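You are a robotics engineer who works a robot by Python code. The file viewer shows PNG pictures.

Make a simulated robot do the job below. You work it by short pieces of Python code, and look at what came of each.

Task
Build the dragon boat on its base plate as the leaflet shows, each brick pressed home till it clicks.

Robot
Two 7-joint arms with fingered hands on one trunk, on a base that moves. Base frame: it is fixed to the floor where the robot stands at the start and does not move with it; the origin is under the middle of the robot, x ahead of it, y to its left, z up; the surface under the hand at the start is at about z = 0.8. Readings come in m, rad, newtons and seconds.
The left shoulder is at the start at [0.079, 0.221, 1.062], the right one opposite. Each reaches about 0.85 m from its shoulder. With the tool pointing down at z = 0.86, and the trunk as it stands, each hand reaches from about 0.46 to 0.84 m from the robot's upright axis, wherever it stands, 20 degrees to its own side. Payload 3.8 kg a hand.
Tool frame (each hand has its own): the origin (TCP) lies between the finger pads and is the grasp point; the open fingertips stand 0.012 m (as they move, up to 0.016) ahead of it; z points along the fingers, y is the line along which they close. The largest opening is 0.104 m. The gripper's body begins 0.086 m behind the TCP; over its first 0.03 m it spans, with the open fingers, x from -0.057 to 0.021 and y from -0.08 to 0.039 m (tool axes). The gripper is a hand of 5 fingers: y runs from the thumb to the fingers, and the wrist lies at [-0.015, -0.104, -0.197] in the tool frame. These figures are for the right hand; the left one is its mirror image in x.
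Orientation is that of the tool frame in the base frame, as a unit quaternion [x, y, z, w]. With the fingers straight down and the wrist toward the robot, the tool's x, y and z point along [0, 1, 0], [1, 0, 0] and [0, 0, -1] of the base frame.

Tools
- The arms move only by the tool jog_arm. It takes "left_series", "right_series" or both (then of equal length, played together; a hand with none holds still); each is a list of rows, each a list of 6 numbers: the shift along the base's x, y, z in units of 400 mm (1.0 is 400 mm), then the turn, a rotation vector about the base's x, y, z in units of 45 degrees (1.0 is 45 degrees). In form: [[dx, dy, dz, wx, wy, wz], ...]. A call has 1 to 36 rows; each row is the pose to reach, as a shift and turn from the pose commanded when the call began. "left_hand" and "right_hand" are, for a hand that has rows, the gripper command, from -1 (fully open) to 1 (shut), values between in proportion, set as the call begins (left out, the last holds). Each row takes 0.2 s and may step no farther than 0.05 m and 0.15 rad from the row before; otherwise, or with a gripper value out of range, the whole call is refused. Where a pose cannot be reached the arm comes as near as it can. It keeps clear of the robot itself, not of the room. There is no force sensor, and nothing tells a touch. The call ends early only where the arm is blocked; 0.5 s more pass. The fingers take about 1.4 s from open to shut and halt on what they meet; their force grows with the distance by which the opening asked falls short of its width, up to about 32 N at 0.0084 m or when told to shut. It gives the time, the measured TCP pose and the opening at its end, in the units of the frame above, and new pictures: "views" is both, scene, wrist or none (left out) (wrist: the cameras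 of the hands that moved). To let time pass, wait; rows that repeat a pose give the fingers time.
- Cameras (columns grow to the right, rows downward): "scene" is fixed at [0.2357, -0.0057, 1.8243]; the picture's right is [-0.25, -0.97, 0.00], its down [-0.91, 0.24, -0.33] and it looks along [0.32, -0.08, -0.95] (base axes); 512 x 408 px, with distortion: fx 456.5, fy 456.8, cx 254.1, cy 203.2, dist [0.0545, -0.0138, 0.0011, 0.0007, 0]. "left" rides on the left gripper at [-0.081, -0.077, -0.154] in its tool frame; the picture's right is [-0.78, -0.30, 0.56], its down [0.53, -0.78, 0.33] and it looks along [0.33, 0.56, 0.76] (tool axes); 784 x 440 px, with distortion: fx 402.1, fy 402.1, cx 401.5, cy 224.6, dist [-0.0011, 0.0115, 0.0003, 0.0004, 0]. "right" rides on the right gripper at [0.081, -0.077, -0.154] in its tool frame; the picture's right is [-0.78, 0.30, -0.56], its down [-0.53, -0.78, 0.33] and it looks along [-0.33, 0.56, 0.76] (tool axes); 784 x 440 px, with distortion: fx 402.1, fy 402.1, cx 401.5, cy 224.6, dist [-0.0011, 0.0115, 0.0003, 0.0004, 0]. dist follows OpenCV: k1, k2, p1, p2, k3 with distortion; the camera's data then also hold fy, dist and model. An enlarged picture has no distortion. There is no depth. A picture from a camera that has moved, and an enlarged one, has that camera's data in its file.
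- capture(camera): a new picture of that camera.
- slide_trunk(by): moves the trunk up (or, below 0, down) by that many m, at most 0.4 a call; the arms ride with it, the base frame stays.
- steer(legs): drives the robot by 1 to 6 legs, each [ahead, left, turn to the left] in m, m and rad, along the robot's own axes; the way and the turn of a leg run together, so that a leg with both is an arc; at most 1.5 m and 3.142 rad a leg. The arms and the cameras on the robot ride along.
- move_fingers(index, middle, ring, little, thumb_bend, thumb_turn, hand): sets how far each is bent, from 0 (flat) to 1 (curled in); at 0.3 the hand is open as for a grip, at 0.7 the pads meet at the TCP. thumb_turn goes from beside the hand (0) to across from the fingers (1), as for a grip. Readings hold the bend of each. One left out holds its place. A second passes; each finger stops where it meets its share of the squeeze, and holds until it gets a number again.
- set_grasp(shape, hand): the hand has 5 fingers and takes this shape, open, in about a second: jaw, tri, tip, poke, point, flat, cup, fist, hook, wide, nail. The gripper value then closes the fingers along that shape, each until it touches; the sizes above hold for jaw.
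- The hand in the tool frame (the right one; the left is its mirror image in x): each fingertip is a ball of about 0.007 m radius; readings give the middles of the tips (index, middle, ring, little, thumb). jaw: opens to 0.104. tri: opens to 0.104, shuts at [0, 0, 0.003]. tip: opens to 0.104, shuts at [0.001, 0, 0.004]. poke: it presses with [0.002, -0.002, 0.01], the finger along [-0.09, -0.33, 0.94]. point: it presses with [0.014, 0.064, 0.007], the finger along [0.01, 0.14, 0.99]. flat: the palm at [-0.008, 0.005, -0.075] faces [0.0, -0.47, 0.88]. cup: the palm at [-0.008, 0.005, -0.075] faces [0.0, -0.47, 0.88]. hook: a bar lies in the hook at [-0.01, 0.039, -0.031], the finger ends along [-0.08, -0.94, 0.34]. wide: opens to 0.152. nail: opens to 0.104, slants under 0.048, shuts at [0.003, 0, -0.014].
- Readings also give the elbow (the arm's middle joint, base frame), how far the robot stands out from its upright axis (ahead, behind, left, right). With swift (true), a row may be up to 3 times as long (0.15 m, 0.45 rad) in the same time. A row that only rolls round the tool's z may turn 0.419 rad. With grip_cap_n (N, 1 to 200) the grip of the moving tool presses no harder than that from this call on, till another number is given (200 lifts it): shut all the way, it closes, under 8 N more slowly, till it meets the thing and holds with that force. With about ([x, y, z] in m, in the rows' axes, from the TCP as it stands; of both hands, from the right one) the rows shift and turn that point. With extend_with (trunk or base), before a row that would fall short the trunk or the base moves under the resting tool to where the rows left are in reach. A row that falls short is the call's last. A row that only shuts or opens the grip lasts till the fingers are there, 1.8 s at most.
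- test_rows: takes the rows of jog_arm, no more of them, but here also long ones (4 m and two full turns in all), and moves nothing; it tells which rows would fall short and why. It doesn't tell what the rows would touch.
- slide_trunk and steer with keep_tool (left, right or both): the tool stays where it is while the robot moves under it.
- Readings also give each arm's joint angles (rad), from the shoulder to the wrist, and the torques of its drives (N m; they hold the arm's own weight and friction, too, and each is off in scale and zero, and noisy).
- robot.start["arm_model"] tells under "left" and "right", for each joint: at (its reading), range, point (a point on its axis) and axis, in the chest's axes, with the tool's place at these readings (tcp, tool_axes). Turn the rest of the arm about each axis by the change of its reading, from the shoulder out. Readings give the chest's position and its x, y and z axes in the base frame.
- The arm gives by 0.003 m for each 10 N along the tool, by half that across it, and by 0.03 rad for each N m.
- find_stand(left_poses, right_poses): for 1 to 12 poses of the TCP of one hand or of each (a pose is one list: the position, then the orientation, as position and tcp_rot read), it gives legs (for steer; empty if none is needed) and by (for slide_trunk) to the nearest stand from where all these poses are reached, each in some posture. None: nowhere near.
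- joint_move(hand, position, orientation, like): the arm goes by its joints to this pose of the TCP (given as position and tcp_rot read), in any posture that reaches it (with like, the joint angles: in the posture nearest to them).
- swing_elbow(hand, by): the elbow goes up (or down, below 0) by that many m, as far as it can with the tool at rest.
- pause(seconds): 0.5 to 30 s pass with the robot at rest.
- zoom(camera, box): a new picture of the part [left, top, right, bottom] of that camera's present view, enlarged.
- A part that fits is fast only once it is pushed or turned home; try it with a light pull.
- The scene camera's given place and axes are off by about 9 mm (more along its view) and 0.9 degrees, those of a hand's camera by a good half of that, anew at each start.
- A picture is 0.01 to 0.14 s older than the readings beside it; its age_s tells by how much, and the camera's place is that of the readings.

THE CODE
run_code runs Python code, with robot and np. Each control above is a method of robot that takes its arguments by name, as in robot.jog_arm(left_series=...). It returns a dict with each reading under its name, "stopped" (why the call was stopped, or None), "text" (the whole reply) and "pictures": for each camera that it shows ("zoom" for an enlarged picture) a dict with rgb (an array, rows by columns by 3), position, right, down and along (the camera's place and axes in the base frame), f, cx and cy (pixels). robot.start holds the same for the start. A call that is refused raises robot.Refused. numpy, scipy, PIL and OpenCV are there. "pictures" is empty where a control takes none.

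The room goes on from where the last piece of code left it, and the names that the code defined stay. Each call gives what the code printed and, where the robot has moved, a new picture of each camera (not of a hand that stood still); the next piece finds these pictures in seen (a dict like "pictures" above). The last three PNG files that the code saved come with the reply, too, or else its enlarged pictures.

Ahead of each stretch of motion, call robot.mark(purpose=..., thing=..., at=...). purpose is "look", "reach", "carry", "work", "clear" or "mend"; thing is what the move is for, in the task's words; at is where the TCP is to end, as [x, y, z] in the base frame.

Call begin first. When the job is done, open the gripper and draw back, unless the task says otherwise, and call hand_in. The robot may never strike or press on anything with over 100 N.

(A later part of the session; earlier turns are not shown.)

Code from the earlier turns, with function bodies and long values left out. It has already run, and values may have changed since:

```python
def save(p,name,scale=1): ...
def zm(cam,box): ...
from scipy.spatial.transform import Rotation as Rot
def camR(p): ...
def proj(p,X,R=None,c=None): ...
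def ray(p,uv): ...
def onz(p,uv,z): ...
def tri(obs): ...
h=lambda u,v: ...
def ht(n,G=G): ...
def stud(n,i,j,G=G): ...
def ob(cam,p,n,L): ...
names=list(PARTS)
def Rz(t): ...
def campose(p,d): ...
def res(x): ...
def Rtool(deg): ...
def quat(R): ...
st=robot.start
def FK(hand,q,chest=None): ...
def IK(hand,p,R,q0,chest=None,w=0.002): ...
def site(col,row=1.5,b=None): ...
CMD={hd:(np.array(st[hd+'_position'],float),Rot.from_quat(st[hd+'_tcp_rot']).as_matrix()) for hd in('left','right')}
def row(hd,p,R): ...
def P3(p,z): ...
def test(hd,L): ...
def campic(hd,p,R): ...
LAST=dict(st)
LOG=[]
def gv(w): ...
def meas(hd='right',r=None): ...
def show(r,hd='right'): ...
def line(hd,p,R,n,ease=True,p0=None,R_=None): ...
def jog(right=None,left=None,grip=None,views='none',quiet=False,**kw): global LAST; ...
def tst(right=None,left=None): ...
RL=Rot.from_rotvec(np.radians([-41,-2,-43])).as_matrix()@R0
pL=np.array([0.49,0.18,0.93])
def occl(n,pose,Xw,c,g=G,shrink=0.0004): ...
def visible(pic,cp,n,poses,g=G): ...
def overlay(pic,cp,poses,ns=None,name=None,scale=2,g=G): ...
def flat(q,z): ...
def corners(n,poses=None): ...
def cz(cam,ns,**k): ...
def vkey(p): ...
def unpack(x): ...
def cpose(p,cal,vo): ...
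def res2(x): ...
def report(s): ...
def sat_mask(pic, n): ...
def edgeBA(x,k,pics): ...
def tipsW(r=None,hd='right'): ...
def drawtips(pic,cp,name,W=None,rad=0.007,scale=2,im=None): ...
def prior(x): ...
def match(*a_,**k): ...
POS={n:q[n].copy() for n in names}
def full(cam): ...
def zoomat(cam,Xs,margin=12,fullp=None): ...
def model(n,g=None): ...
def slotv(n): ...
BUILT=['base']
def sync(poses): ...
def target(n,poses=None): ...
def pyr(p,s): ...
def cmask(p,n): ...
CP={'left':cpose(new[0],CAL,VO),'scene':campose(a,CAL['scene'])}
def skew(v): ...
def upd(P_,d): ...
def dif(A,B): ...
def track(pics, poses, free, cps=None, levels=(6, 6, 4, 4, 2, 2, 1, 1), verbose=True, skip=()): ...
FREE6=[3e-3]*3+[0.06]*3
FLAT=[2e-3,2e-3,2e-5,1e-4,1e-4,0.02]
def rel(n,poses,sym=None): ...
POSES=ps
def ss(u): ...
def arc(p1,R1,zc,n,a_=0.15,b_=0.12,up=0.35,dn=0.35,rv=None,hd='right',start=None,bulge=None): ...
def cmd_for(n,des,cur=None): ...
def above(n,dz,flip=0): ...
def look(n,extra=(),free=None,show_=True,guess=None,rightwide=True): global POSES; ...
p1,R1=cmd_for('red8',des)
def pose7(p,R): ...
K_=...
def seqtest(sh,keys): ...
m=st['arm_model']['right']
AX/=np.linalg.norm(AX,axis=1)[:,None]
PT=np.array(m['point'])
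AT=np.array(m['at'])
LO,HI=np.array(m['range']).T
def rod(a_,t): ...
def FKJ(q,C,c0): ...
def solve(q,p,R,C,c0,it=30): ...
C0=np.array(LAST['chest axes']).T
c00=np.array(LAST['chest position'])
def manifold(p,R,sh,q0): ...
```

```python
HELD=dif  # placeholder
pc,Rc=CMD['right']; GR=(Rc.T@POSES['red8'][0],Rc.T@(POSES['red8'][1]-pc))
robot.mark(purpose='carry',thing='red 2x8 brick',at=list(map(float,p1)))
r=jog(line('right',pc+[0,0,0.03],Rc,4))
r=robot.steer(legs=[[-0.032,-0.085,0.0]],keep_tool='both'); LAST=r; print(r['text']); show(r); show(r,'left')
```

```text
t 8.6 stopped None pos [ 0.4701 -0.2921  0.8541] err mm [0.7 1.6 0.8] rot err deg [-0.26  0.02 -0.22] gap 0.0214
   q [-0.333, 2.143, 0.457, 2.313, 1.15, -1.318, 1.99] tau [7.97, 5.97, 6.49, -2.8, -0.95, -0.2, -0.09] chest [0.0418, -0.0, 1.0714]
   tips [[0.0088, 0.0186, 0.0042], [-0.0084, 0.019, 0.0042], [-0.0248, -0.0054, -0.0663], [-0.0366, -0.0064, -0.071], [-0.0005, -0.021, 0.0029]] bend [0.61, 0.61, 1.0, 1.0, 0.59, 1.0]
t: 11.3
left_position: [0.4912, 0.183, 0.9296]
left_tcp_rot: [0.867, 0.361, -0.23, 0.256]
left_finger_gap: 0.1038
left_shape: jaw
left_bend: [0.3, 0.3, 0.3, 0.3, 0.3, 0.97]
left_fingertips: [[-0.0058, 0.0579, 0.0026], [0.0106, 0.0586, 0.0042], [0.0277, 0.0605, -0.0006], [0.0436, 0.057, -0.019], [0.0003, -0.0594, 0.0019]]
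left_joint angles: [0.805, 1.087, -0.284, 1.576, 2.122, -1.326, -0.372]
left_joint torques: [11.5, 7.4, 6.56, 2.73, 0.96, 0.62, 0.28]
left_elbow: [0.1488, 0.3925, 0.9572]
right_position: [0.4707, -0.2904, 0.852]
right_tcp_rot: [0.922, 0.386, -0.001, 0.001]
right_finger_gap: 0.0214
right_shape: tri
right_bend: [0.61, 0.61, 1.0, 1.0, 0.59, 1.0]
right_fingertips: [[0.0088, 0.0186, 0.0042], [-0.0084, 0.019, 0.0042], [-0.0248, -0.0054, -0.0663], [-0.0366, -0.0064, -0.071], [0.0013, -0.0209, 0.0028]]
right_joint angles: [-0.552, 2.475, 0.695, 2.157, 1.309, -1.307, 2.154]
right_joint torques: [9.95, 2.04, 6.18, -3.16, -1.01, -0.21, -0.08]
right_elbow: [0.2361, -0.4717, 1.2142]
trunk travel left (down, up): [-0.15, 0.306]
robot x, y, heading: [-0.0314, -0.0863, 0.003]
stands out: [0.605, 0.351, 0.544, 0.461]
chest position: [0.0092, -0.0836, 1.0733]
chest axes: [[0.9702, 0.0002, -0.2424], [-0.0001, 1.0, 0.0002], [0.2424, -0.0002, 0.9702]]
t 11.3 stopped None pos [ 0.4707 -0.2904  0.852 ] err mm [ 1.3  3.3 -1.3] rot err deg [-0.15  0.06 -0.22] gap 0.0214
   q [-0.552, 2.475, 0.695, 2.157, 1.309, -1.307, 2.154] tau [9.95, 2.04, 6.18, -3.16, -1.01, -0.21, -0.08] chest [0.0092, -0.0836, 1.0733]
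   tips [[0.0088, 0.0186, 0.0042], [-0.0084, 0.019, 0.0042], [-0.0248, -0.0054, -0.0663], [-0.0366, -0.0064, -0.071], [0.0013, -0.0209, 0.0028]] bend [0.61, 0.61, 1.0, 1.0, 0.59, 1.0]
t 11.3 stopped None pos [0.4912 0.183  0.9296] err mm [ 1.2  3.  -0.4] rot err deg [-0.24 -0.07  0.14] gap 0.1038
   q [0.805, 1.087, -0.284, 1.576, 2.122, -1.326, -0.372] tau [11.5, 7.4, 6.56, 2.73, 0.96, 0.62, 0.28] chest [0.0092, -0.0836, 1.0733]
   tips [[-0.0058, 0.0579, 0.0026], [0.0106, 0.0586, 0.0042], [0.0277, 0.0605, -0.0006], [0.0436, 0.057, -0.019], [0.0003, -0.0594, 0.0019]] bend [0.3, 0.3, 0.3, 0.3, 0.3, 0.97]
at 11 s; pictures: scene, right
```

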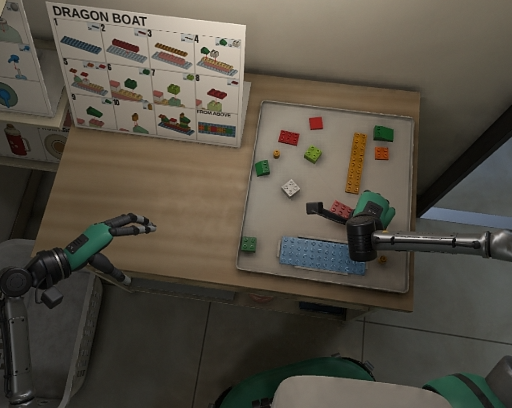

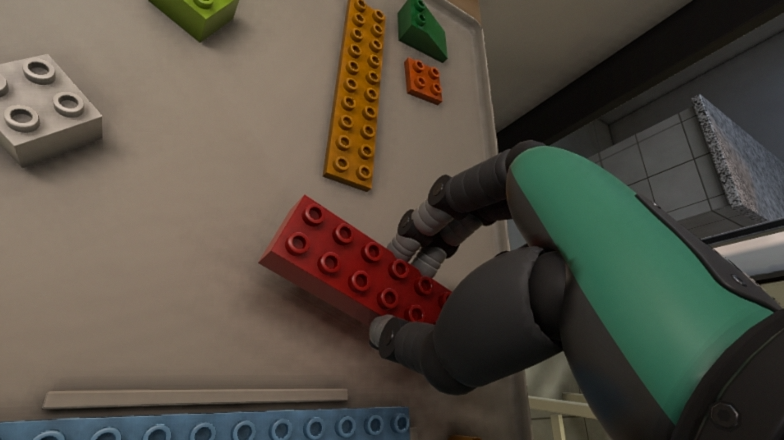

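```python
def heldguess():
    pc,Rc=CMD['right']; return (Rc@GR[0],pc+Rc@GR[1])
look('red8',guess=heldguess(),show_=False)
des=above('red8',0.0085); p1,R1=cmd_for('red8',des)
L=arc(p1,R1,CMD['right'][0][2],8,a_=0,up=0.1)
tst(L); tst(L+line('right',p1-[0,0,0.02],R1,2,p0=p1,R_=R1))
```

```text
inliers {'r:base': '237/243', 'r:red8': '632/704', 'r:yel': '652/721', 'l:base': '1368/1380', 'l:red8': '470/510', 'l:yel': '602/664', 'l:green': '20/20', 'l:rB': '7/8', 'r:white': '110/114', 'r:orange': '129/153', 'r:lime': '32/33', 'r:slope3': '95/113', 'l:slope2': '114/117', 'l:white': '134/135', 'l:orange': '135/151', 'l:tile': '66/66', 'l:lime': '143/155', 'l:red3': '192/207', 'l:slope3': '98/116', 'l:rA': '44/46'}
   left moved mm [ 1.09  2.1  -0.31] deg [-0.02  0.02  0.02] sd [0.15 0.11 0.16] [0.01 0.01 0.01]
   right moved mm [ 0.27  0.94 -0.1 ] deg [0.03 0.06 0.02] sd [0.15 0.16 0.12] [0.04 0.04 0.02]
   red8 moved mm [ 0.79  2.7  -1.21] deg [-0.97 -0.24  0.97] sd [0.06 0.1  0.06] [0.08 0.08 0.05]
   base moved mm [-0.02 -0.07 -0.  ] deg [ 0.   -0.    0.02] sd [0.06 0.08 0.02] [0.01 0.01 0.02]
red8 vs slot (along,across,up) mm [64.49 82.46 22.86] roll,pitch,yaw deg [ -0.5   -0.59 -22.36]
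every row is in reach
every row is in reach
at 11 s; pictures: scene, 138_zoom.png, 139_zoom.png, 140_zoom.png
```

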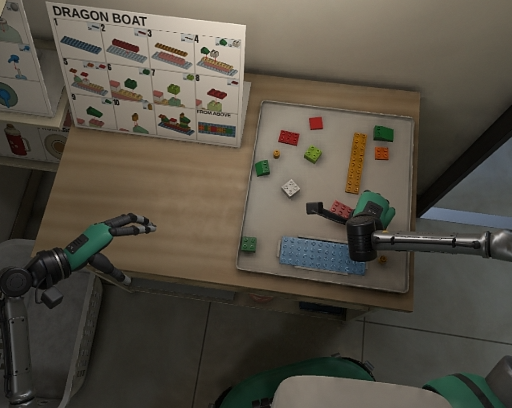

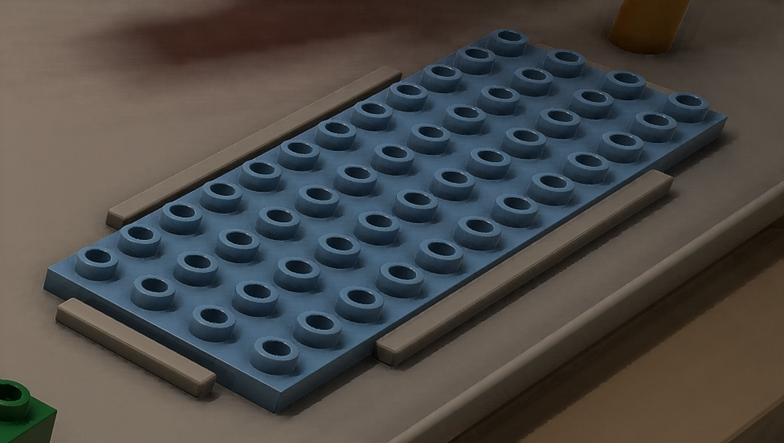

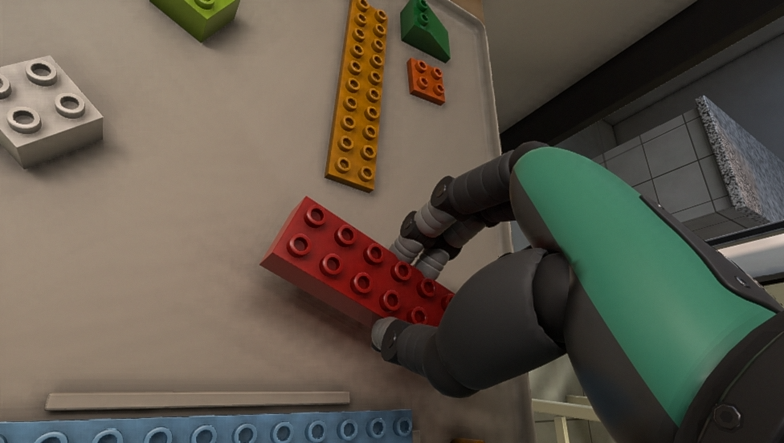

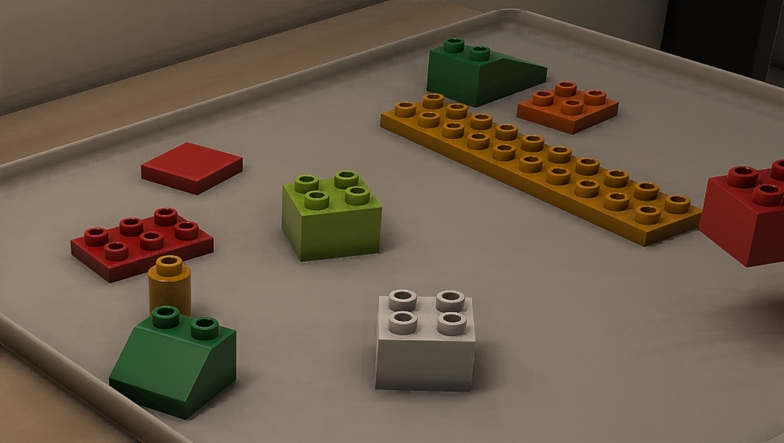

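```python
robot.mark(purpose='carry',thing='red 2x8 brick',at=list(map(float,p1)))
r=jog(L); look('red8',guess=des)
```

```text
t 13.2 stopped None pos [ 0.4196 -0.2006  0.8377] err mm [ 0.8  2.  -1.2] rot err deg [-0.19 -0.03 -0.35] gap 0.0214
   q [-0.782, 2.459, 0.969, 2.339, 1.094, -1.388, 2.089] tau [9.26, 0.53, 6.59, -1.72, -1.11, -0.11, -0.07] chest [0.0097, -0.0833, 1.0731]
   tips [[0.0088, 0.0186, 0.0042], [-0.0084, 0.019, 0.0042], [-0.0248, -0.0054, -0.0663], [-0.0366, -0.0064, -0.071], [0.0013, -0.0209, 0.0028]] bend [0.61, 0.61, 1.0, 1.0, 0.59, 1.0]
inliers {'r:base': '1035/1154', 'r:red8': '622/688', 'r:rB': '100/118', 'l:base': '1172/1276', 'l:red8': '783/864', 'l:rB': '18/18', 'l:green': '21/21', 'r:yel': '484/616', 'r:white': '134/147', 'r:orange': '133/152', 'r:green': '96/104', 'r:lime': '80/91', 'r:slope3': '123/140', 'l:yel': '563/625', 'l:slope2': '115/117', 'l:white': '144/145', 'l:orange': '131/151', 'l:tile': '66/66', 'l:lime': '140/153', 'l:red3': '192/207', 'l:slope3': '99/116', 'l:rA': '45/46'}
   left moved mm [0.16 0.23 0.08] deg [ 0.03 -0.    0.  ] sd [0.14 0.1  0.14] [0.01 0.01 0.01]
   right moved mm [-0.47  0.97  0.67] deg [-0.06 -0.08 -0.05] sd [0.12 0.14 0.09] [0.03 0.02 0.02]
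   red8 moved mm [ 1.29 -0.59  0.41] deg [-0.06  0.3  -0.34] sd [0.06 0.1  0.05] [0.05 0.09 0.04]
   base moved mm [-0.07 -0.05 -0.  ] deg [-0.  0. -0.] sd [0.05 0.06 0.02] [0.01 0.01 0.02]
red8 vs slot (along,across,up) mm [-0.01  1.46  8.91] roll,pitch,yaw deg [-0.25 -0.16 -0.34]
at 13 s; pictures: scene, right, a.png, b.png
```

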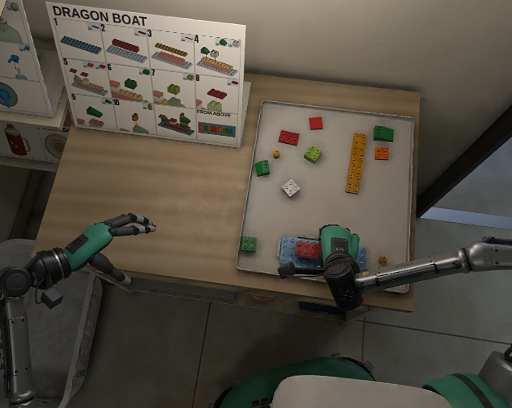

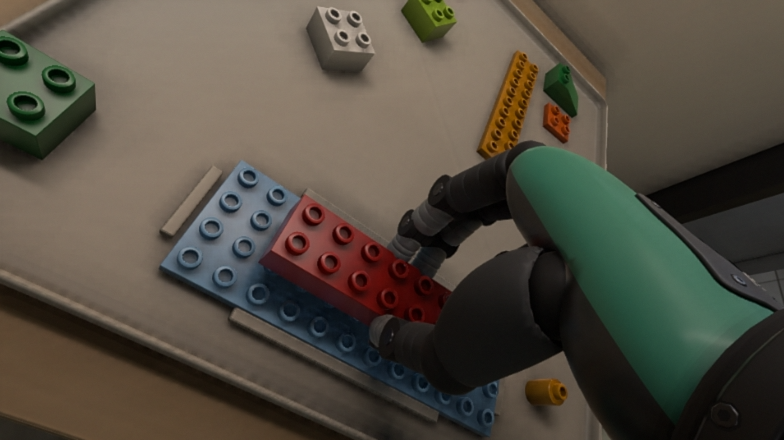

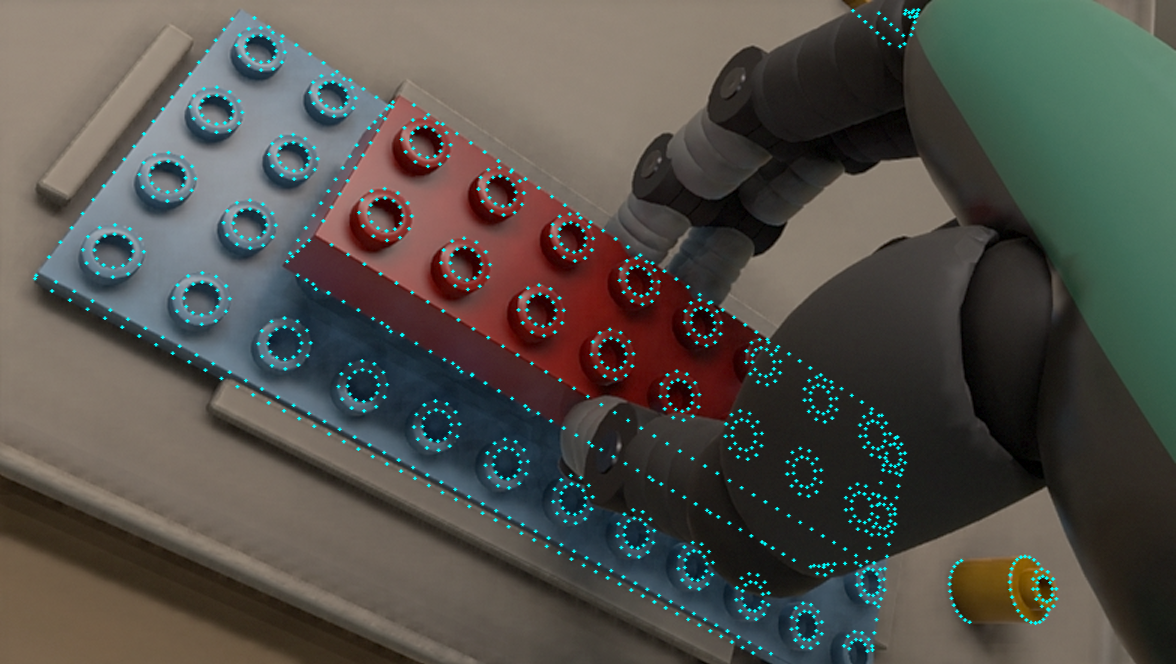

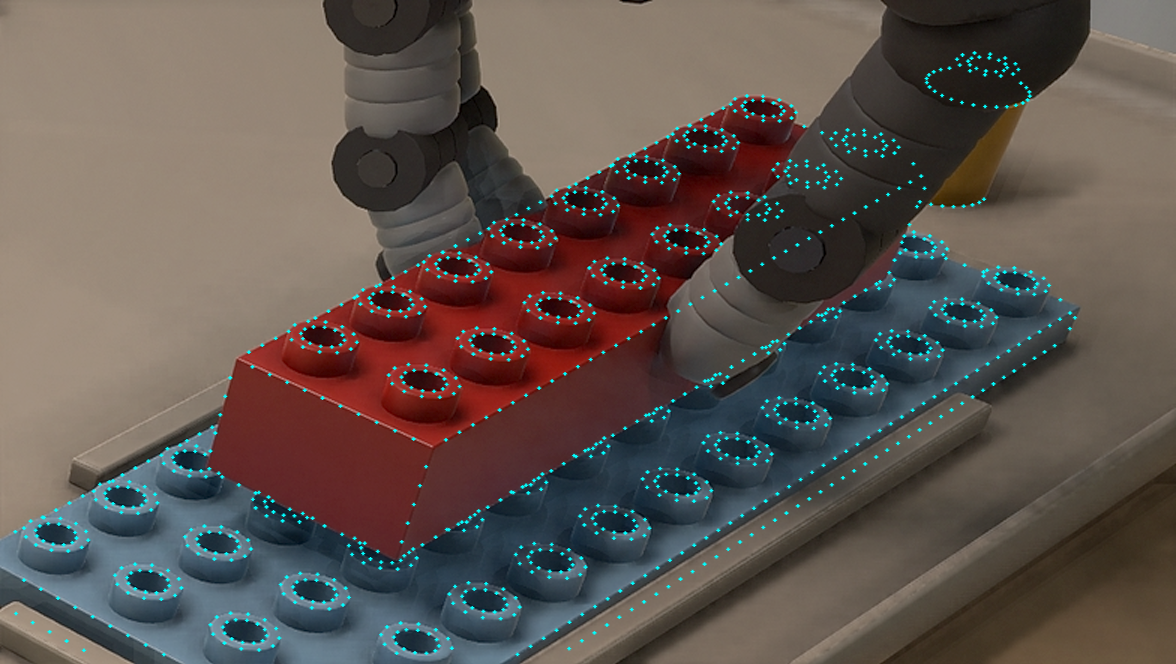

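```python
des=above('red8',0.0048); p1,R1=cmd_for('red8',des)
r=jog(line('right',p1,R1,2)); look('red8',guess=des,show_=False); save(LP[1],'a.png')
```

```text
t 13.9 stopped None pos [ 0.4194 -0.2012  0.8337] err mm [ 2.   0.9 -1.1] rot err deg [-0.4  -0.12 -0.21] gap 0.0214
   q [-0.787, 2.463, 0.96, 2.347, 1.072, -1.386, 2.101] tau [8.96, 0.52, 6.4, -1.78, -1.13, -0.16, -0.06] chest [0.0094, -0.0834, 1.0731]
   tips [[0.0088, 0.0186, 0.0042], [-0.0084, 0.019, 0.0042], [-0.0248, -0.0054, -0.0663], [-0.0366, -0.0064, -0.071], [0.0013, -0.0209, 0.0028]] bend [0.61, 0.61, 1.0, 1.0, 0.59, 1.0]
inliers {'r:base': '958/1072', 'r:red8': '605/687', 'r:rB': '102/118', 'l:base': '1092/1146', 'l:red8': '807/881', 'l:rB': '8/10', 'l:green': '22/22', 'r:yel': '487/612', 'r:white': '124/135', 'r:orange': '129/152', 'r:green': '100/108', 'r:lime': '78/89', 'r:slope3': '118/139', 'l:yel': '566/625', 'l:slope2': '115/117', 'l:white': '131/134', 'l:orange': '137/151', 'l:tile': '66/66', 'l:lime': '141/156', 'l:red3': '189/207', 'l:slope3': '97/116', 'l:rA': '45/46'}
   left moved mm [-0.06 -0.23  0.17] deg [-0.    0.01 -0.01] sd [0.14 0.11 0.14] [0.01 0.01 0.01]
   right moved mm [0.32 1.41 0.19] deg [-0.05 -0.01  0.02] sd [0.13 0.14 0.09] [0.03 0.02 0.02]
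   red8 moved mm [ 0.04 -0.33  0.41] deg [-0.1  -0.16  0.15] sd [0.06 0.1  0.05] [0.05 0.1  0.04]
   base moved mm [-0.02 -0.02 -0.  ] deg [-0.  0. -0.] sd [0.05 0.06 0.02] [0.01 0.01 0.02]
red8 vs slot (along,across,up) mm [0.26 0.17 5.21] roll,pitch,yaw deg [ 0.19 -0.03  0.16]
at 14 s; pictures: scene, right, a.png
```

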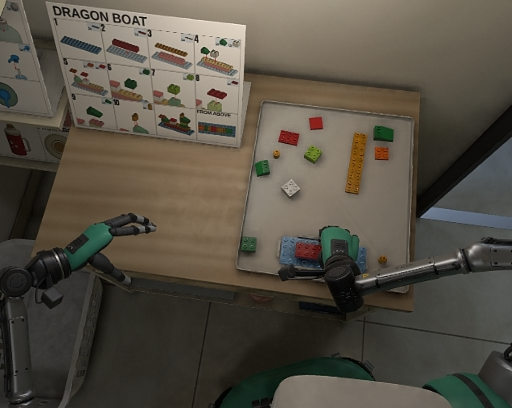

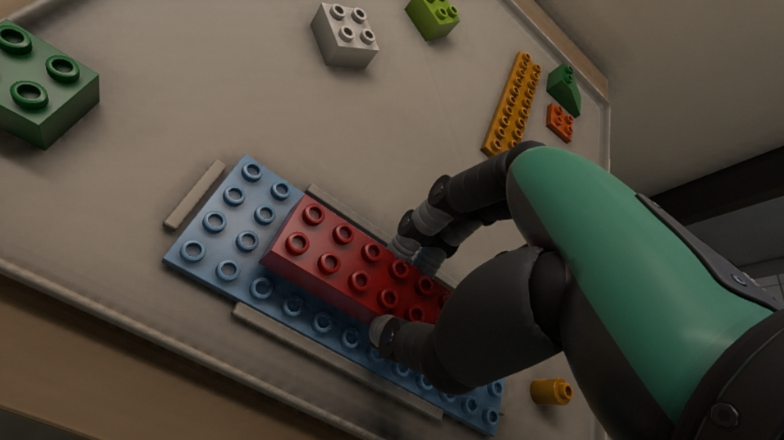

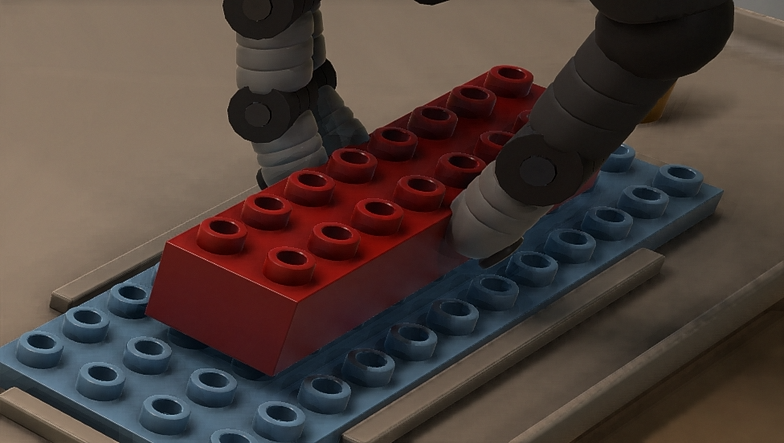

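```python
des=above('red8',-0.003); p1,R1=cmd_for('red8',des)
robot.mark(purpose='work',thing='press red 2x8 brick home',at=list(map(float,p1)))
r=jog(line('right',p1,R1,4,ease=False)); look('red8',guess=above('red8',0.0015),show_=False); save(LP[1],'a.png',1.5)
```

```text
t 15.0 stopped None pos [ 0.4196 -0.1991  0.8322] err mm [2.2 2.7 5.6] rot err deg [-0.15 -0.18 -0.12] gap 0.0216
   q [-0.796, 2.466, 0.956, 2.34, 1.065, -1.377, 2.105] tau [5.28, 1.86, 2.66, -0.7, 0.33, 0.62, -0.09] chest [0.0074, -0.0845, 1.0726]
   tips [[0.0088, 0.0186, 0.0042], [-0.0083, 0.0181, 0.0027], [-0.0248, -0.0054, -0.0663], [-0.0366, -0.0064, -0.071], [0.0013, -0.0209, 0.0028]] bend [0.61, 0.62, 1.0, 1.0, 0.59, 1.0]
inliers {'r:base': '1018/1183', 'r:red8': '617/678', 'r:rB': '102/118', 'l:base': '1098/1152', 'l:red8': '803/880', 'l:green': '23/23', 'r:yel': '471/613', 'r:white': '117/123', 'r:orange': '134/152', 'r:green': '101/107', 'r:lime': '65/70', 'r:slope3': '113/139', 'l:yel': '563/625', 'l:slope2': '115/117', 'l:white': '132/137', 'l:orange': '132/151', 'l:tile': '66/66', 'l:lime': '145/155', 'l:red3': '193/206', 'l:slope3': '98/116', 'l:rA': '45/46'}
   left moved mm [-1.08 -0.55  0.32] deg [ 0.01 -0.07 -0.02] sd [0.15 0.11 0.14] [0.01 0.01 0.01]
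   right moved mm [-0.77  0.72 -0.76] deg [ 0.03  0.06 -0.03] sd [0.13 0.14 0.09] [0.03 0.02 0.02]
   red8 moved mm [ 0.03 -0.24  1.84] deg [-0.07  0.14  0.  ] sd [0.06 0.1  0.05] [0.05 0.1  0.04]
   base moved mm [ 0.21 -0.31  0.  ] deg [-0.    0.    0.05] sd [0.05 0.06 0.02] [0.01 0.01 0.02]
red8 vs slot (along,across,up) mm [-0.   -0.19  3.34] roll,pitch,yaw deg [-0.11 -0.12 -0.05]
at 15 s; pictures: scene, a.png
```

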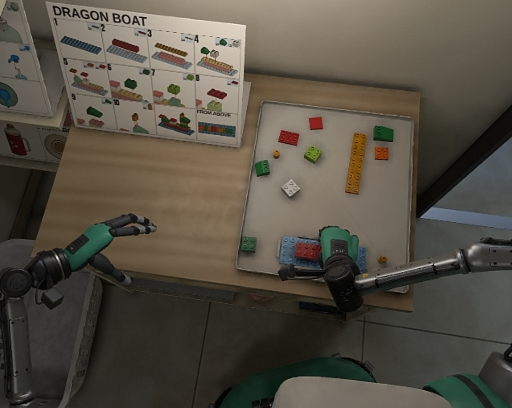

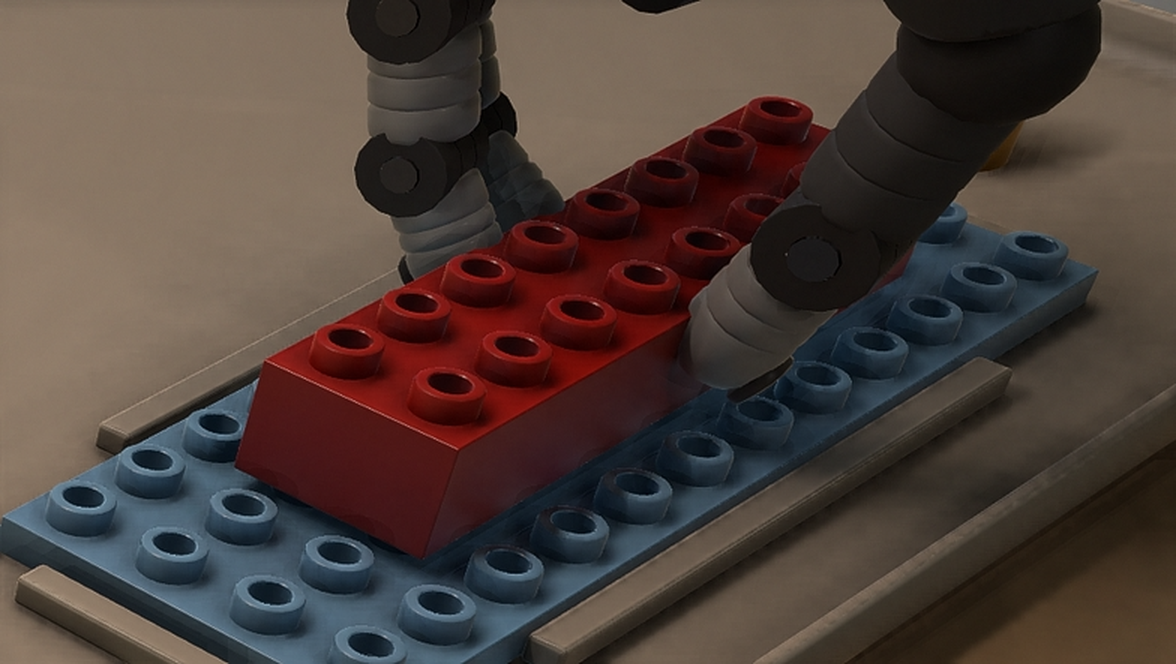

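```python
def force(r,ref):
    q_=np.array(r['right_joint angles']); _,_,J,_=FKJ(q_,np.array(r['chest axes']).T,np.array(r['chest position']))
    dt=np.array(r['right_joint torques'])-np.array(ref['right_joint torques']); w=1/np.array([.6,.6,.4,.4,.15,.15,.1])
    F=np.linalg.lstsq(J[:3].T*w[:,None],dt*w,rcond=None)[0]; print('force by hand N',F.round(1)); return F
REF=LOG[-2][0]; force(LAST,REF)
pc,Rc=CMD['right']
r=jog(line('right',pc-[0,0,0.005],Rc,3,ease=False)); force(r,REF); look('red8',guess=above('red8',0.0015),show_=False); save(LP[1],'a.png',1.5)
```

```text
force by hand N [ -0.6   0.9 -12.3]
t 15.8 stopped None pos [ 0.4193 -0.1988  0.8312] err mm [1.9 3.  9.6] rot err deg [-0.15 -0.6  -0.06] gap 0.0221
   q [-0.799, 2.468, 0.953, 2.34, 1.056, -1.377, 2.114] tau [2.62, 2.97, 0.46, 0.54, 1.75, 1.07, -0.15] chest [0.007, -0.0834, 1.0711]
   tips [[0.0078, 0.0187, 0.0042], [-0.0083, 0.0181, 0.0027], [-0.0248, -0.0054, -0.0663], [-0.0366, -0.0064, -0.071], [0.0013, -0.0209, 0.0028]] bend [0.61, 0.62, 1.0, 1.0, 0.59, 1.0]
force by hand N [ -3.6   1.1 -18.9]
inliers {'r:base': '1004/1161', 'r:red8': '622/672', 'r:rB': '102/118', 'l:base': '1101/1145', 'l:red8': '813/880', 'l:green': '18/18', 'r:yel': '480/613', 'r:white': '116/123', 'r:orange': '129/152', 'r:green': '101/108', 'r:lime': '67/72', 'r:slope3': '110/139', 'l:yel': '561/625', 'l:slope2': '115/117', 'l:white': '133/135', 'l:orange': '135/151', 'l:tile': '66/66', 'l:lime': '144/155', 'l:red3': '193/206', 'l:slope3': '100/116', 'l:rA': '45/46'}
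   left moved mm [-0.72 -0.14  0.19] deg [-0.01 -0.04  0.  ] sd [0.15 0.11 0.14] [0.01 0.01 0.01]
   right moved mm [-0.89  0.14 -0.4 ] deg [-0.11 -0.06  0.  ] sd [0.13 0.14 0.09] [0.03 0.02 0.02]
   red8 moved mm [-0.13  0.07  1.67] deg [-0.19 -0.09 -0.03] sd [0.06 0.1  0.05] [0.05 0.09 0.04]
   base moved mm [-0.01  0.01  0.  ] deg [-0.   -0.   -0.01] sd [0.05 0.07 0.02] [0.01 0.01 0.02]
red8 vs slot (along,across,up) mm [-0.   -0.14  3.17] roll,pitch,yaw deg [ 0.16 -0.14 -0.03]
at 16 s; pictures: scene, a.png
```

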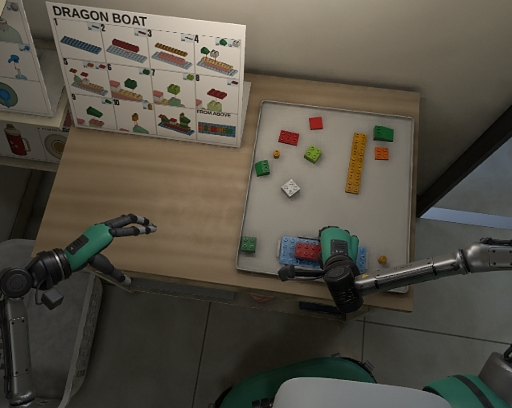

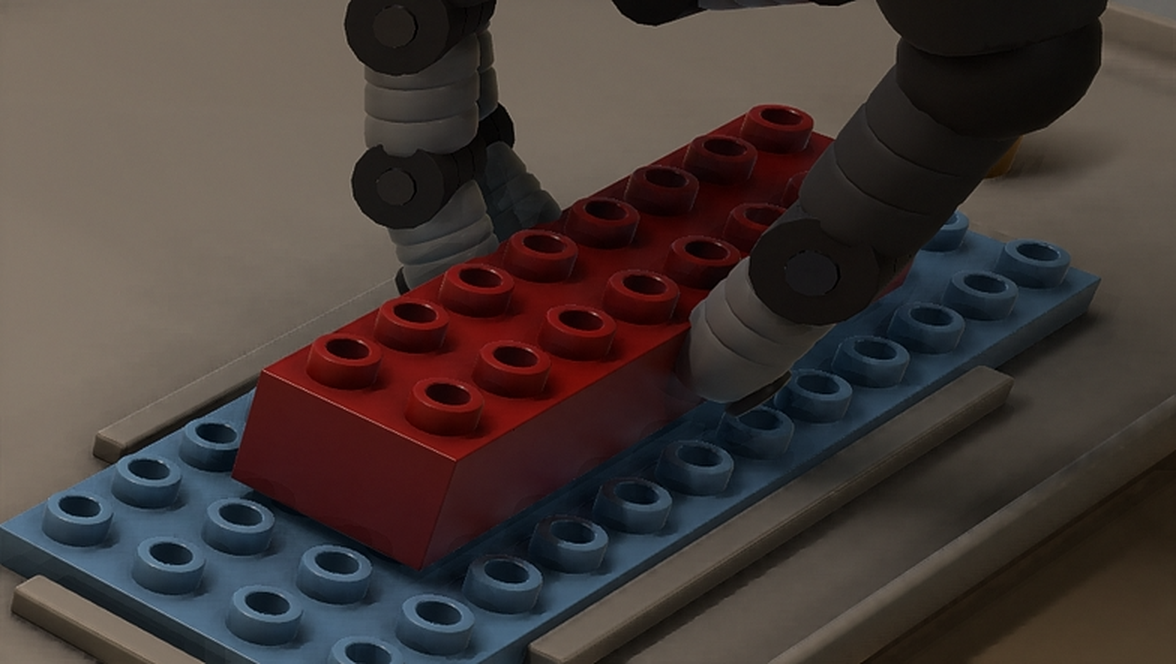

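```python
pc,Rc=CMD['right']
r=jog(line('right',pc-[0,0,0.007],Rc,3,ease=False)); force(r,REF); look('red8',guess=above('red8',0.0015),show_=False); save(LP[1],'a.png',1.5)
```

```text
t 16.6 stopped None pos [ 0.4213 -0.1979  0.8284] err mm [ 3.9  3.9 13.8] rot err deg [-0.12 -0.85 -0.06] gap 0.0228
   q [-0.806, 2.473, 0.948, 2.337, 1.042, -1.375, 2.121] tau [-0.56, 4.62, -1.9, 1.14, 2.81, 1.53, -0.17] chest [0.0069, -0.0847, 1.0726]
   tips [[0.0082, 0.0172, 0.0031], [-0.0082, 0.0174, 0.0018], [-0.0248, -0.0054, -0.0663], [-0.0366, -0.0064, -0.071], [0.0007, -0.0217, 0.002]] bend [0.62, 0.63, 1.0, 1.0, 0.58, 1.0]
force by hand N [ -4.1   1.6 -27.4]
inliers {'r:base': '954/1129', 'r:red8': '617/667', 'r:rB': '99/115', 'l:base': '1086/1136', 'l:red8': '829/889', 'l:green': '22/22', 'r:yel': '473/607', 'r:white': '118/125', 'r:orange': '130/152', 'r:green': '99/106', 'r:lime': '67/74', 'r:slope3': '109/138', 'l:yel': '567/625', 'l:slope2': '115/117', 'l:white': '138/140', 'l:orange': '135/151', 'l:tile': '66/66', 'l:lime': '142/153', 'l:red3': '192/207', 'l:slope3': '97/116', 'l:rA': '45/46'}
   left moved mm [-0.91  0.27  0.34] deg [-0.   -0.05  0.01] sd [0.15 0.11 0.14] [0.01 0.01 0.01]
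   right moved mm [ 0.41  0.64 -0.03] deg [-0.04 -0.02  0.02] sd [0.12 0.14 0.09] [0.03 0.02 0.02]
   red8 moved mm [-0.15  0.07  1.44] deg [-0.05  0.3  -0.03] sd [0.06 0.1  0.05] [0.05 0.1  0.04]
   base moved mm [ 0.02  0.01 -0.  ] deg [-0.    0.    0.01] sd [0.05 0.06 0.02] [0.01 0.01 0.02]
red8 vs slot (along,across,up) mm [ 0.02 -0.18  2.94] roll,pitch,yaw deg [-0.26 -0.16 -0.04]
at 17 s; pictures: scene, a.png
```

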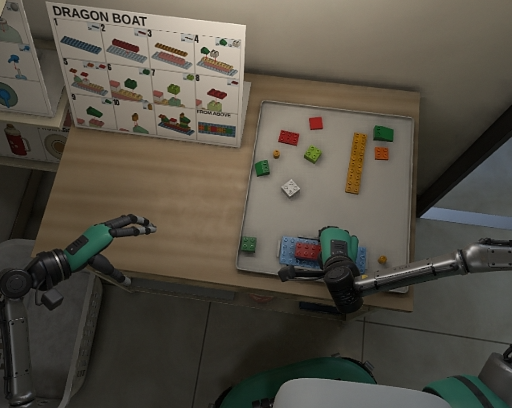

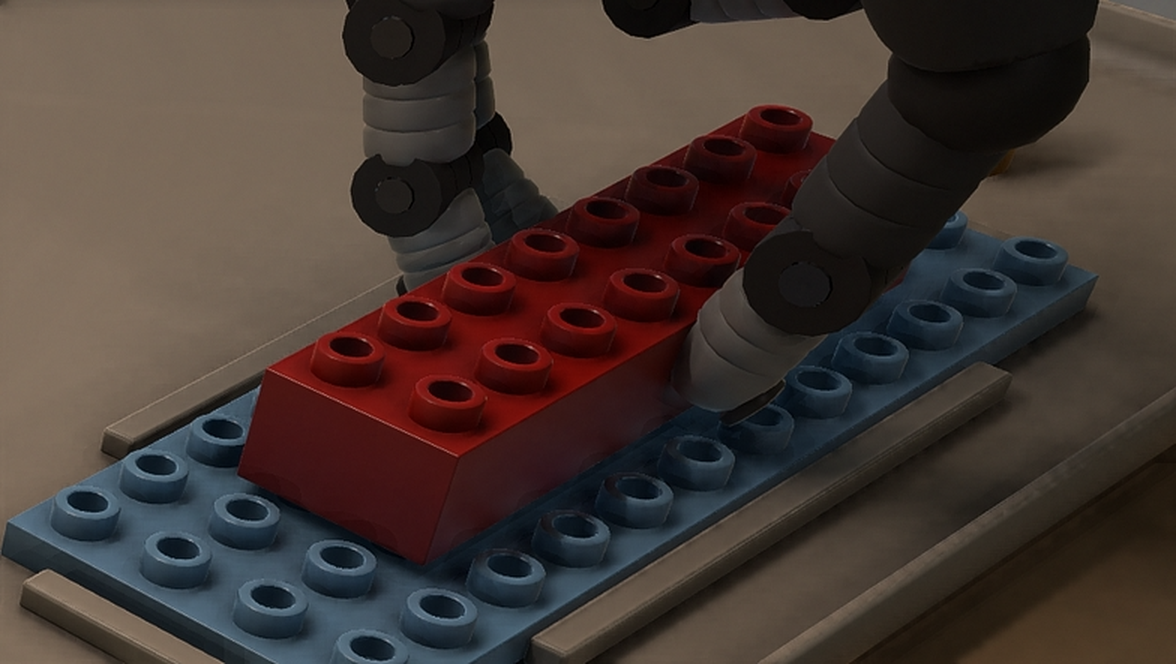

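```python
def quick(n,dz,free=None):
    global POSES
    POSES[n]=above(n,dz,FLIP.get(n,0)); C_=corners(n); fr=full('right'); fl=full('left')
    pics=[zoomat('right',C_,margin=35,fullp=fr),zoomat('left',C_,margin=12,fullp=fl),zoomat('left',corners('base'),margin=5,fullp=fl)]
    loose=[m for m in names if m not in BUILT and m!=n and m not in('rB','green')]
    if loose: pics.append(zoomat('left',np.concatenate([corners(m) for m in loose]),margin=5,fullp=fl))
    ps,cp=track(pics,POSES,free or {n:FREE6,'base':FLAT},verbose=False)
    POSES=ps; CP['left']=cp['left']; CP['right']=cp['right']; globals()['LP']=pics; save(pics[1],'a.png',1.3)
    return rel(n,ps)
FLIP={}
pc,Rc=CMD['right']
r=jog(line('right',pc-[0,0,0.006],Rc,2,ease=False)); force(r,REF); quick('red8',0.0015)
```

```text
t 17.4 stopped None pos [ 0.4194 -0.1977  0.8273] err mm [ 2.   4.1 18.7] rot err deg [-0.05 -0.95 -0.06] gap 0.0233
   q [-0.812, 2.477, 0.944, 2.335, 1.033, -1.372, 2.128] tau [-2.65, 5.29, -4.12, 1.73, 3.83, 1.69, -0.21] chest [0.0066, -0.0844, 1.0726]
   tips [[0.0082, 0.0172, 0.0031], [-0.0091, 0.0176, 0.0018], [-0.0248, -0.0054, -0.0663], [-0.0366, -0.0064, -0.071], [0.0007, -0.0217, 0.002]] bend [0.62, 0.63, 1.0, 1.0, 0.58, 1.0]
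force by hand N [ -5.4   0.8 -33.4]
red8 vs slot (along,across,up) mm [ 0.   -0.09  2.85] roll,pitch,yaw deg [-0.43 -0.14 -0.  ]
at 17 s; pictures: scene, a.png
```

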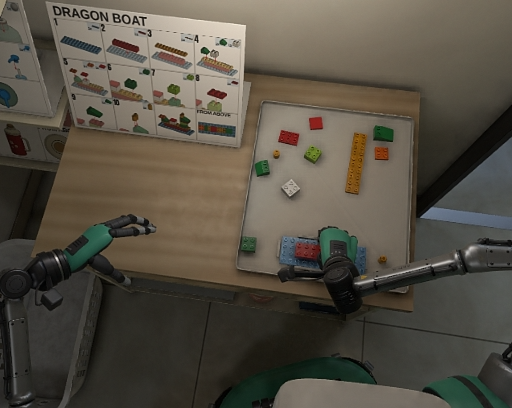

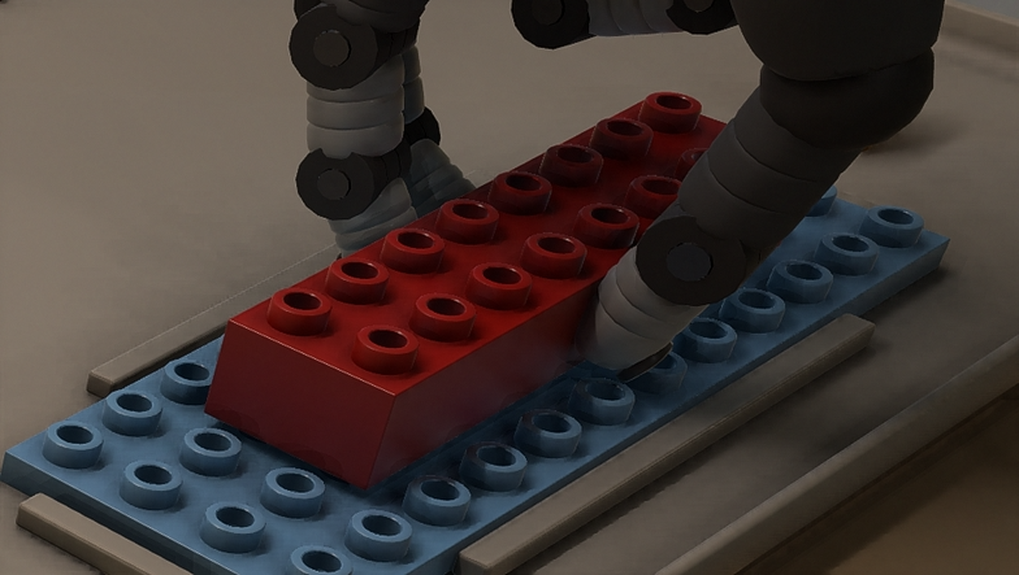

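```python
pc,Rc=CMD['right']
OFF=np.array([0.0015,0.0018,-0.0010])  # reading minus command, free arm
robot.mark(purpose='work',thing='press red 2x8 brick home',at=list(map(float,target('red8')[1]+[0,0,0.03])))
r=jog(line('right',P3(pc,0.831),Rc,3),quiet=True)
pc,Rc=CMD['right']
r=jog([(pc,Rc),(pc+[0,0,0.001],Rc)]+line('right',P3(pc,0.857),Rc,3,p0=pc+[0,0,0.001]),grip=gv(0.044))
pc,Rc=CMD['right']
r=jog([(pc,Rc)],grip=1.0); REF=r
quick('red8',0.003)
p=zoomat('left',np.r_[tipsW()[[0,1,4]],corners('red8')[2:6]],margin=10); save(p,'b.png',1.3)
```

```text
t 20.7 stopped None pos [ 0.4186 -0.1989  0.8574] err mm [1.2 2.9 0.4] rot err deg [-0.35  0.1   0.04] gap 0.044
   q [-0.752, 2.44, 1.005, 2.347, 1.141, -1.403, 2.053] tau [9.2, 1.11, 6.65, -2.6, -0.93, -0.2, -0.1] chest [0.0094, -0.0842, 1.072]
   tips [[0.0095, 0.0289, 0.0044], [-0.0091, 0.0284, 0.0044], [-0.0252, -0.0071, -0.0548], [-0.0366, -0.0084, -0.0615], [-0.0001, -0.0302, 0.0031]] bend [0.53, 0.53, 0.95, 0.96, 0.52, 1.0]
t 22.8 stopped None pos [ 0.4187 -0.1989  0.857 ] err mm [1.3 2.9 0. ] rot err deg [-0.25  0.16  0.04] gap 0.0
   q [-0.754, 2.442, 1.005, 2.347, 1.141, -1.403, 2.053] tau [8.97, 0.96, 6.67, -2.32, -0.99, -0.13, -0.08] chest [0.0094, -0.0842, 1.072]
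   tips [[0.0082, 0.0041, 0.0036], [-0.0083, 0.0027, 0.0049], [-0.0252, -0.0071, -0.0548], [-0.0361, -0.0095, -0.0629], [0.0002, -0.0077, 0.0032]] bend [0.7, 0.71, 0.95, 0.96, 0.7, 1.0]
red8 vs slot (along,across,up) mm [-0.07 -0.14  2.89] roll,pitch,yaw deg [-0.07 -0.12 -0.01]
at 23 s; pictures: scene, right, a.png, b.png
```

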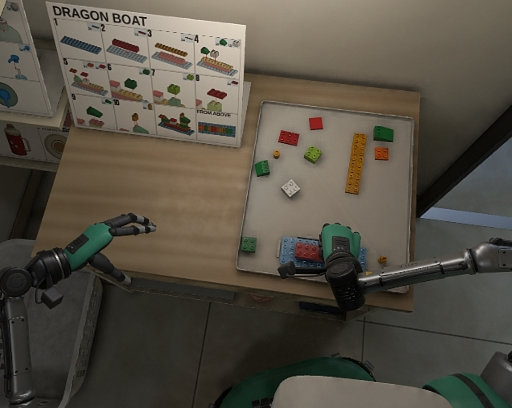

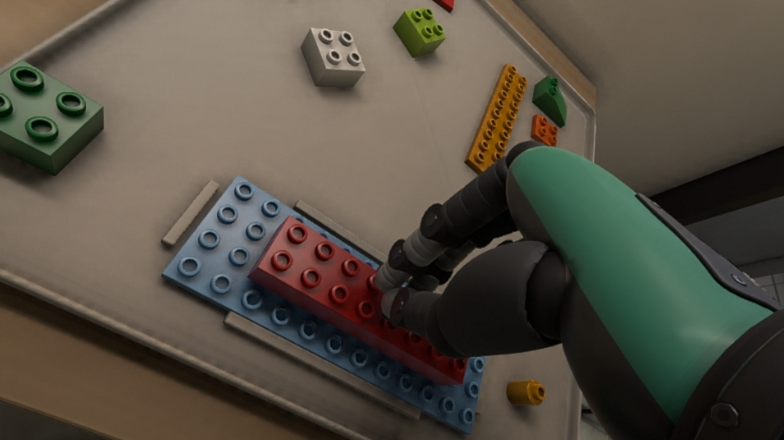

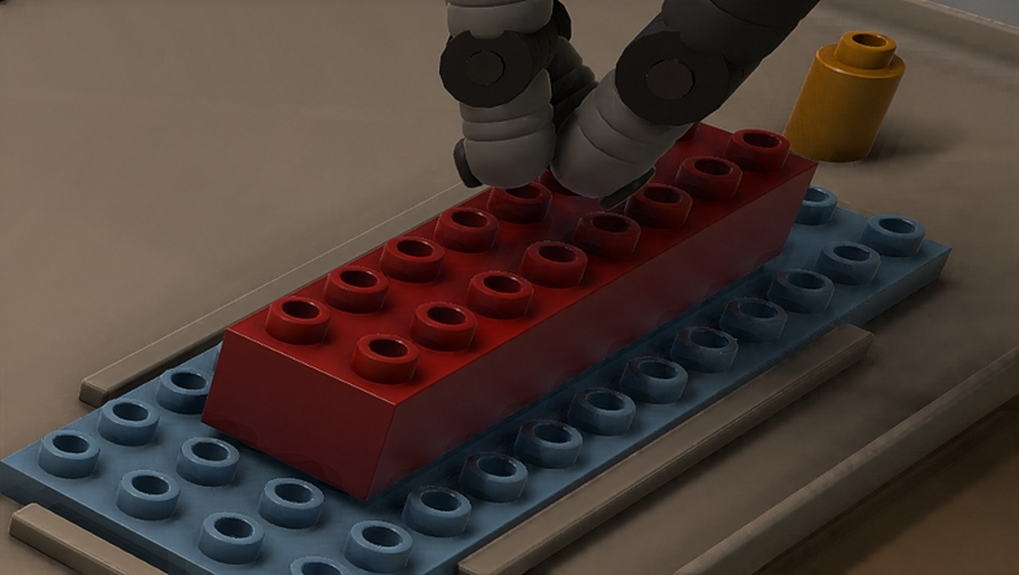

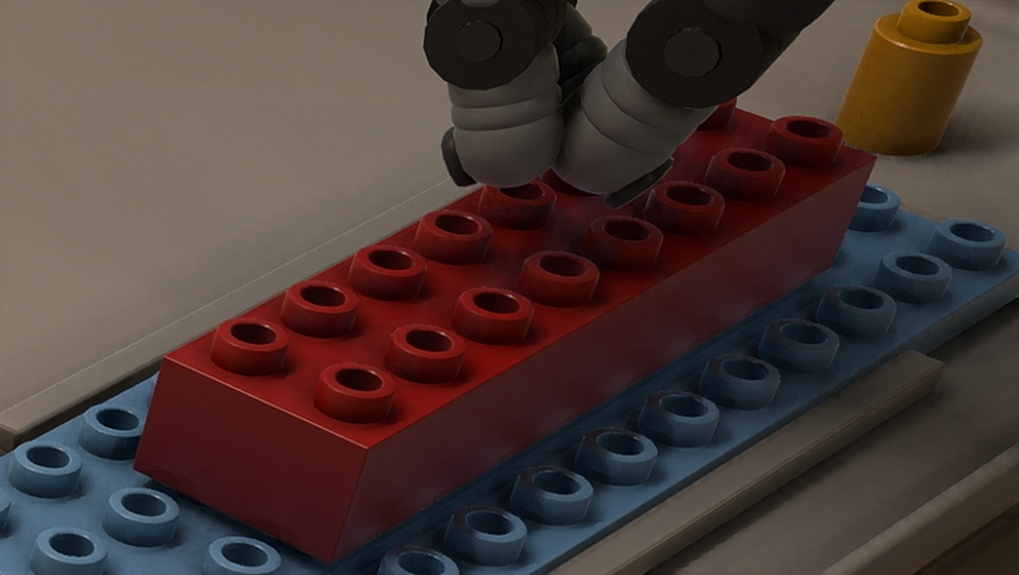

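```python
pc,Rc=CMD['right']
r=jog(line('right',P3(pc,0.817),Rc,7,ease=False)); force(r,REF); quick('red8',0.0015)
```

```text
t 25.0 stopped stopped in row 7 (right hand): the arm was blocked; the commanded pose is now the measured one pos [ 0.429  -0.1976  0.8438] err mm [11.6  4.2 26.8] rot err deg [ 0.28 -1.83 -0.47] gap 0.0
   q [-0.771, 2.457, 0.97, 2.337, 1.07, -1.384, 2.101] tau [7.31, 1.64, 4.37, -2.08, -0.42, -0.18, -0.1] chest [0.0098, -0.0834, 1.0711]
   tips [[0.008, 0.0036, 0.0037], [-0.0089, 0.0008, 0.0028], [-0.0253, -0.0057, -0.0631], [-0.0359, -0.0071, -0.0682], [0.0005, -0.0004, 0.0007]] bend [0.7, 0.72, 1.0, 1.0, 0.75, 1.0]
t: 25.0
left_position: [0.4908, 0.1824, 0.9276]
left_tcp_rot: [0.867, 0.362, -0.23, 0.253]
left_finger_gap: 0.1038
left_shape: jaw
left_bend: [0.3, 0.3, 0.3, 0.3, 0.3, 0.97]
left_fingertips: [[-0.0058, 0.0579, 0.0026], [0.0106, 0.0586, 0.0042], [0.0277, 0.0605, -0.0006], [0.0436, 0.057, -0.019], [0.0003, -0.0594, 0.0019]]
left_joint angles: [0.803, 1.087, -0.283, 1.576, 2.122, -1.326, -0.374]
left_joint torques: [11.72, 7.63, 6.33, 2.69, 1.0, 0.5, 0.3]
left_elbow: [0.1473, 0.3913, 0.956]
right_position: [0.429, -0.1976, 0.8438]
right_tcp_rot: [0.83, 0.557, 0.023, 0.006]
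right_finger_gap: 0.0
right_shape: tri
right_bend: [0.7, 0.72, 1.0, 1.0, 0.75, 1.0]
right_fingertips: [[0.008, 0.0036, 0.0037], [-0.0089, 0.0008, 0.0028], [-0.0253, -0.0057, -0.0631], [-0.0359, -0.0071, -0.0682], [0.0005, -0.0004, 0.0007]]
right_joint angles: [-0.771, 2.457, 0.97, 2.337, 1.07, -1.384, 2.101]
right_joint torques: [7.31, 1.64, 4.37, -2.08, -0.42, -0.18, -0.1]
right_elbow: [0.262, -0.4682, 1.1755]
right joints allow a turn about the tool's z of: [0.524, -1.222]
trunk travel left (down, up): [-0.151, 0.305]
robot x, y, heading: [-0.0312, -0.0861, 0.003]
stands out: [0.606, 0.351, 0.544, 0.449]
chest position: [0.0098, -0.0834, 1.0711]
chest axes: [[0.9699, 0.0004, -0.2436], [-0.0005, 1.0, -0.0004], [0.2436, 0.0005, 0.9699]]
stopped in row 7 (right hand): the arm was blocked; the commanded pose is now the measured one
force by hand N [ 0.6 -1.2 -5.9]
red8 vs slot (along,across,up) mm [-0.07 -0.22  1.15] roll,pitch,yaw deg [-4.12 -0.01 -0.03]
at 25 s; pictures: scene, right, a.png
```

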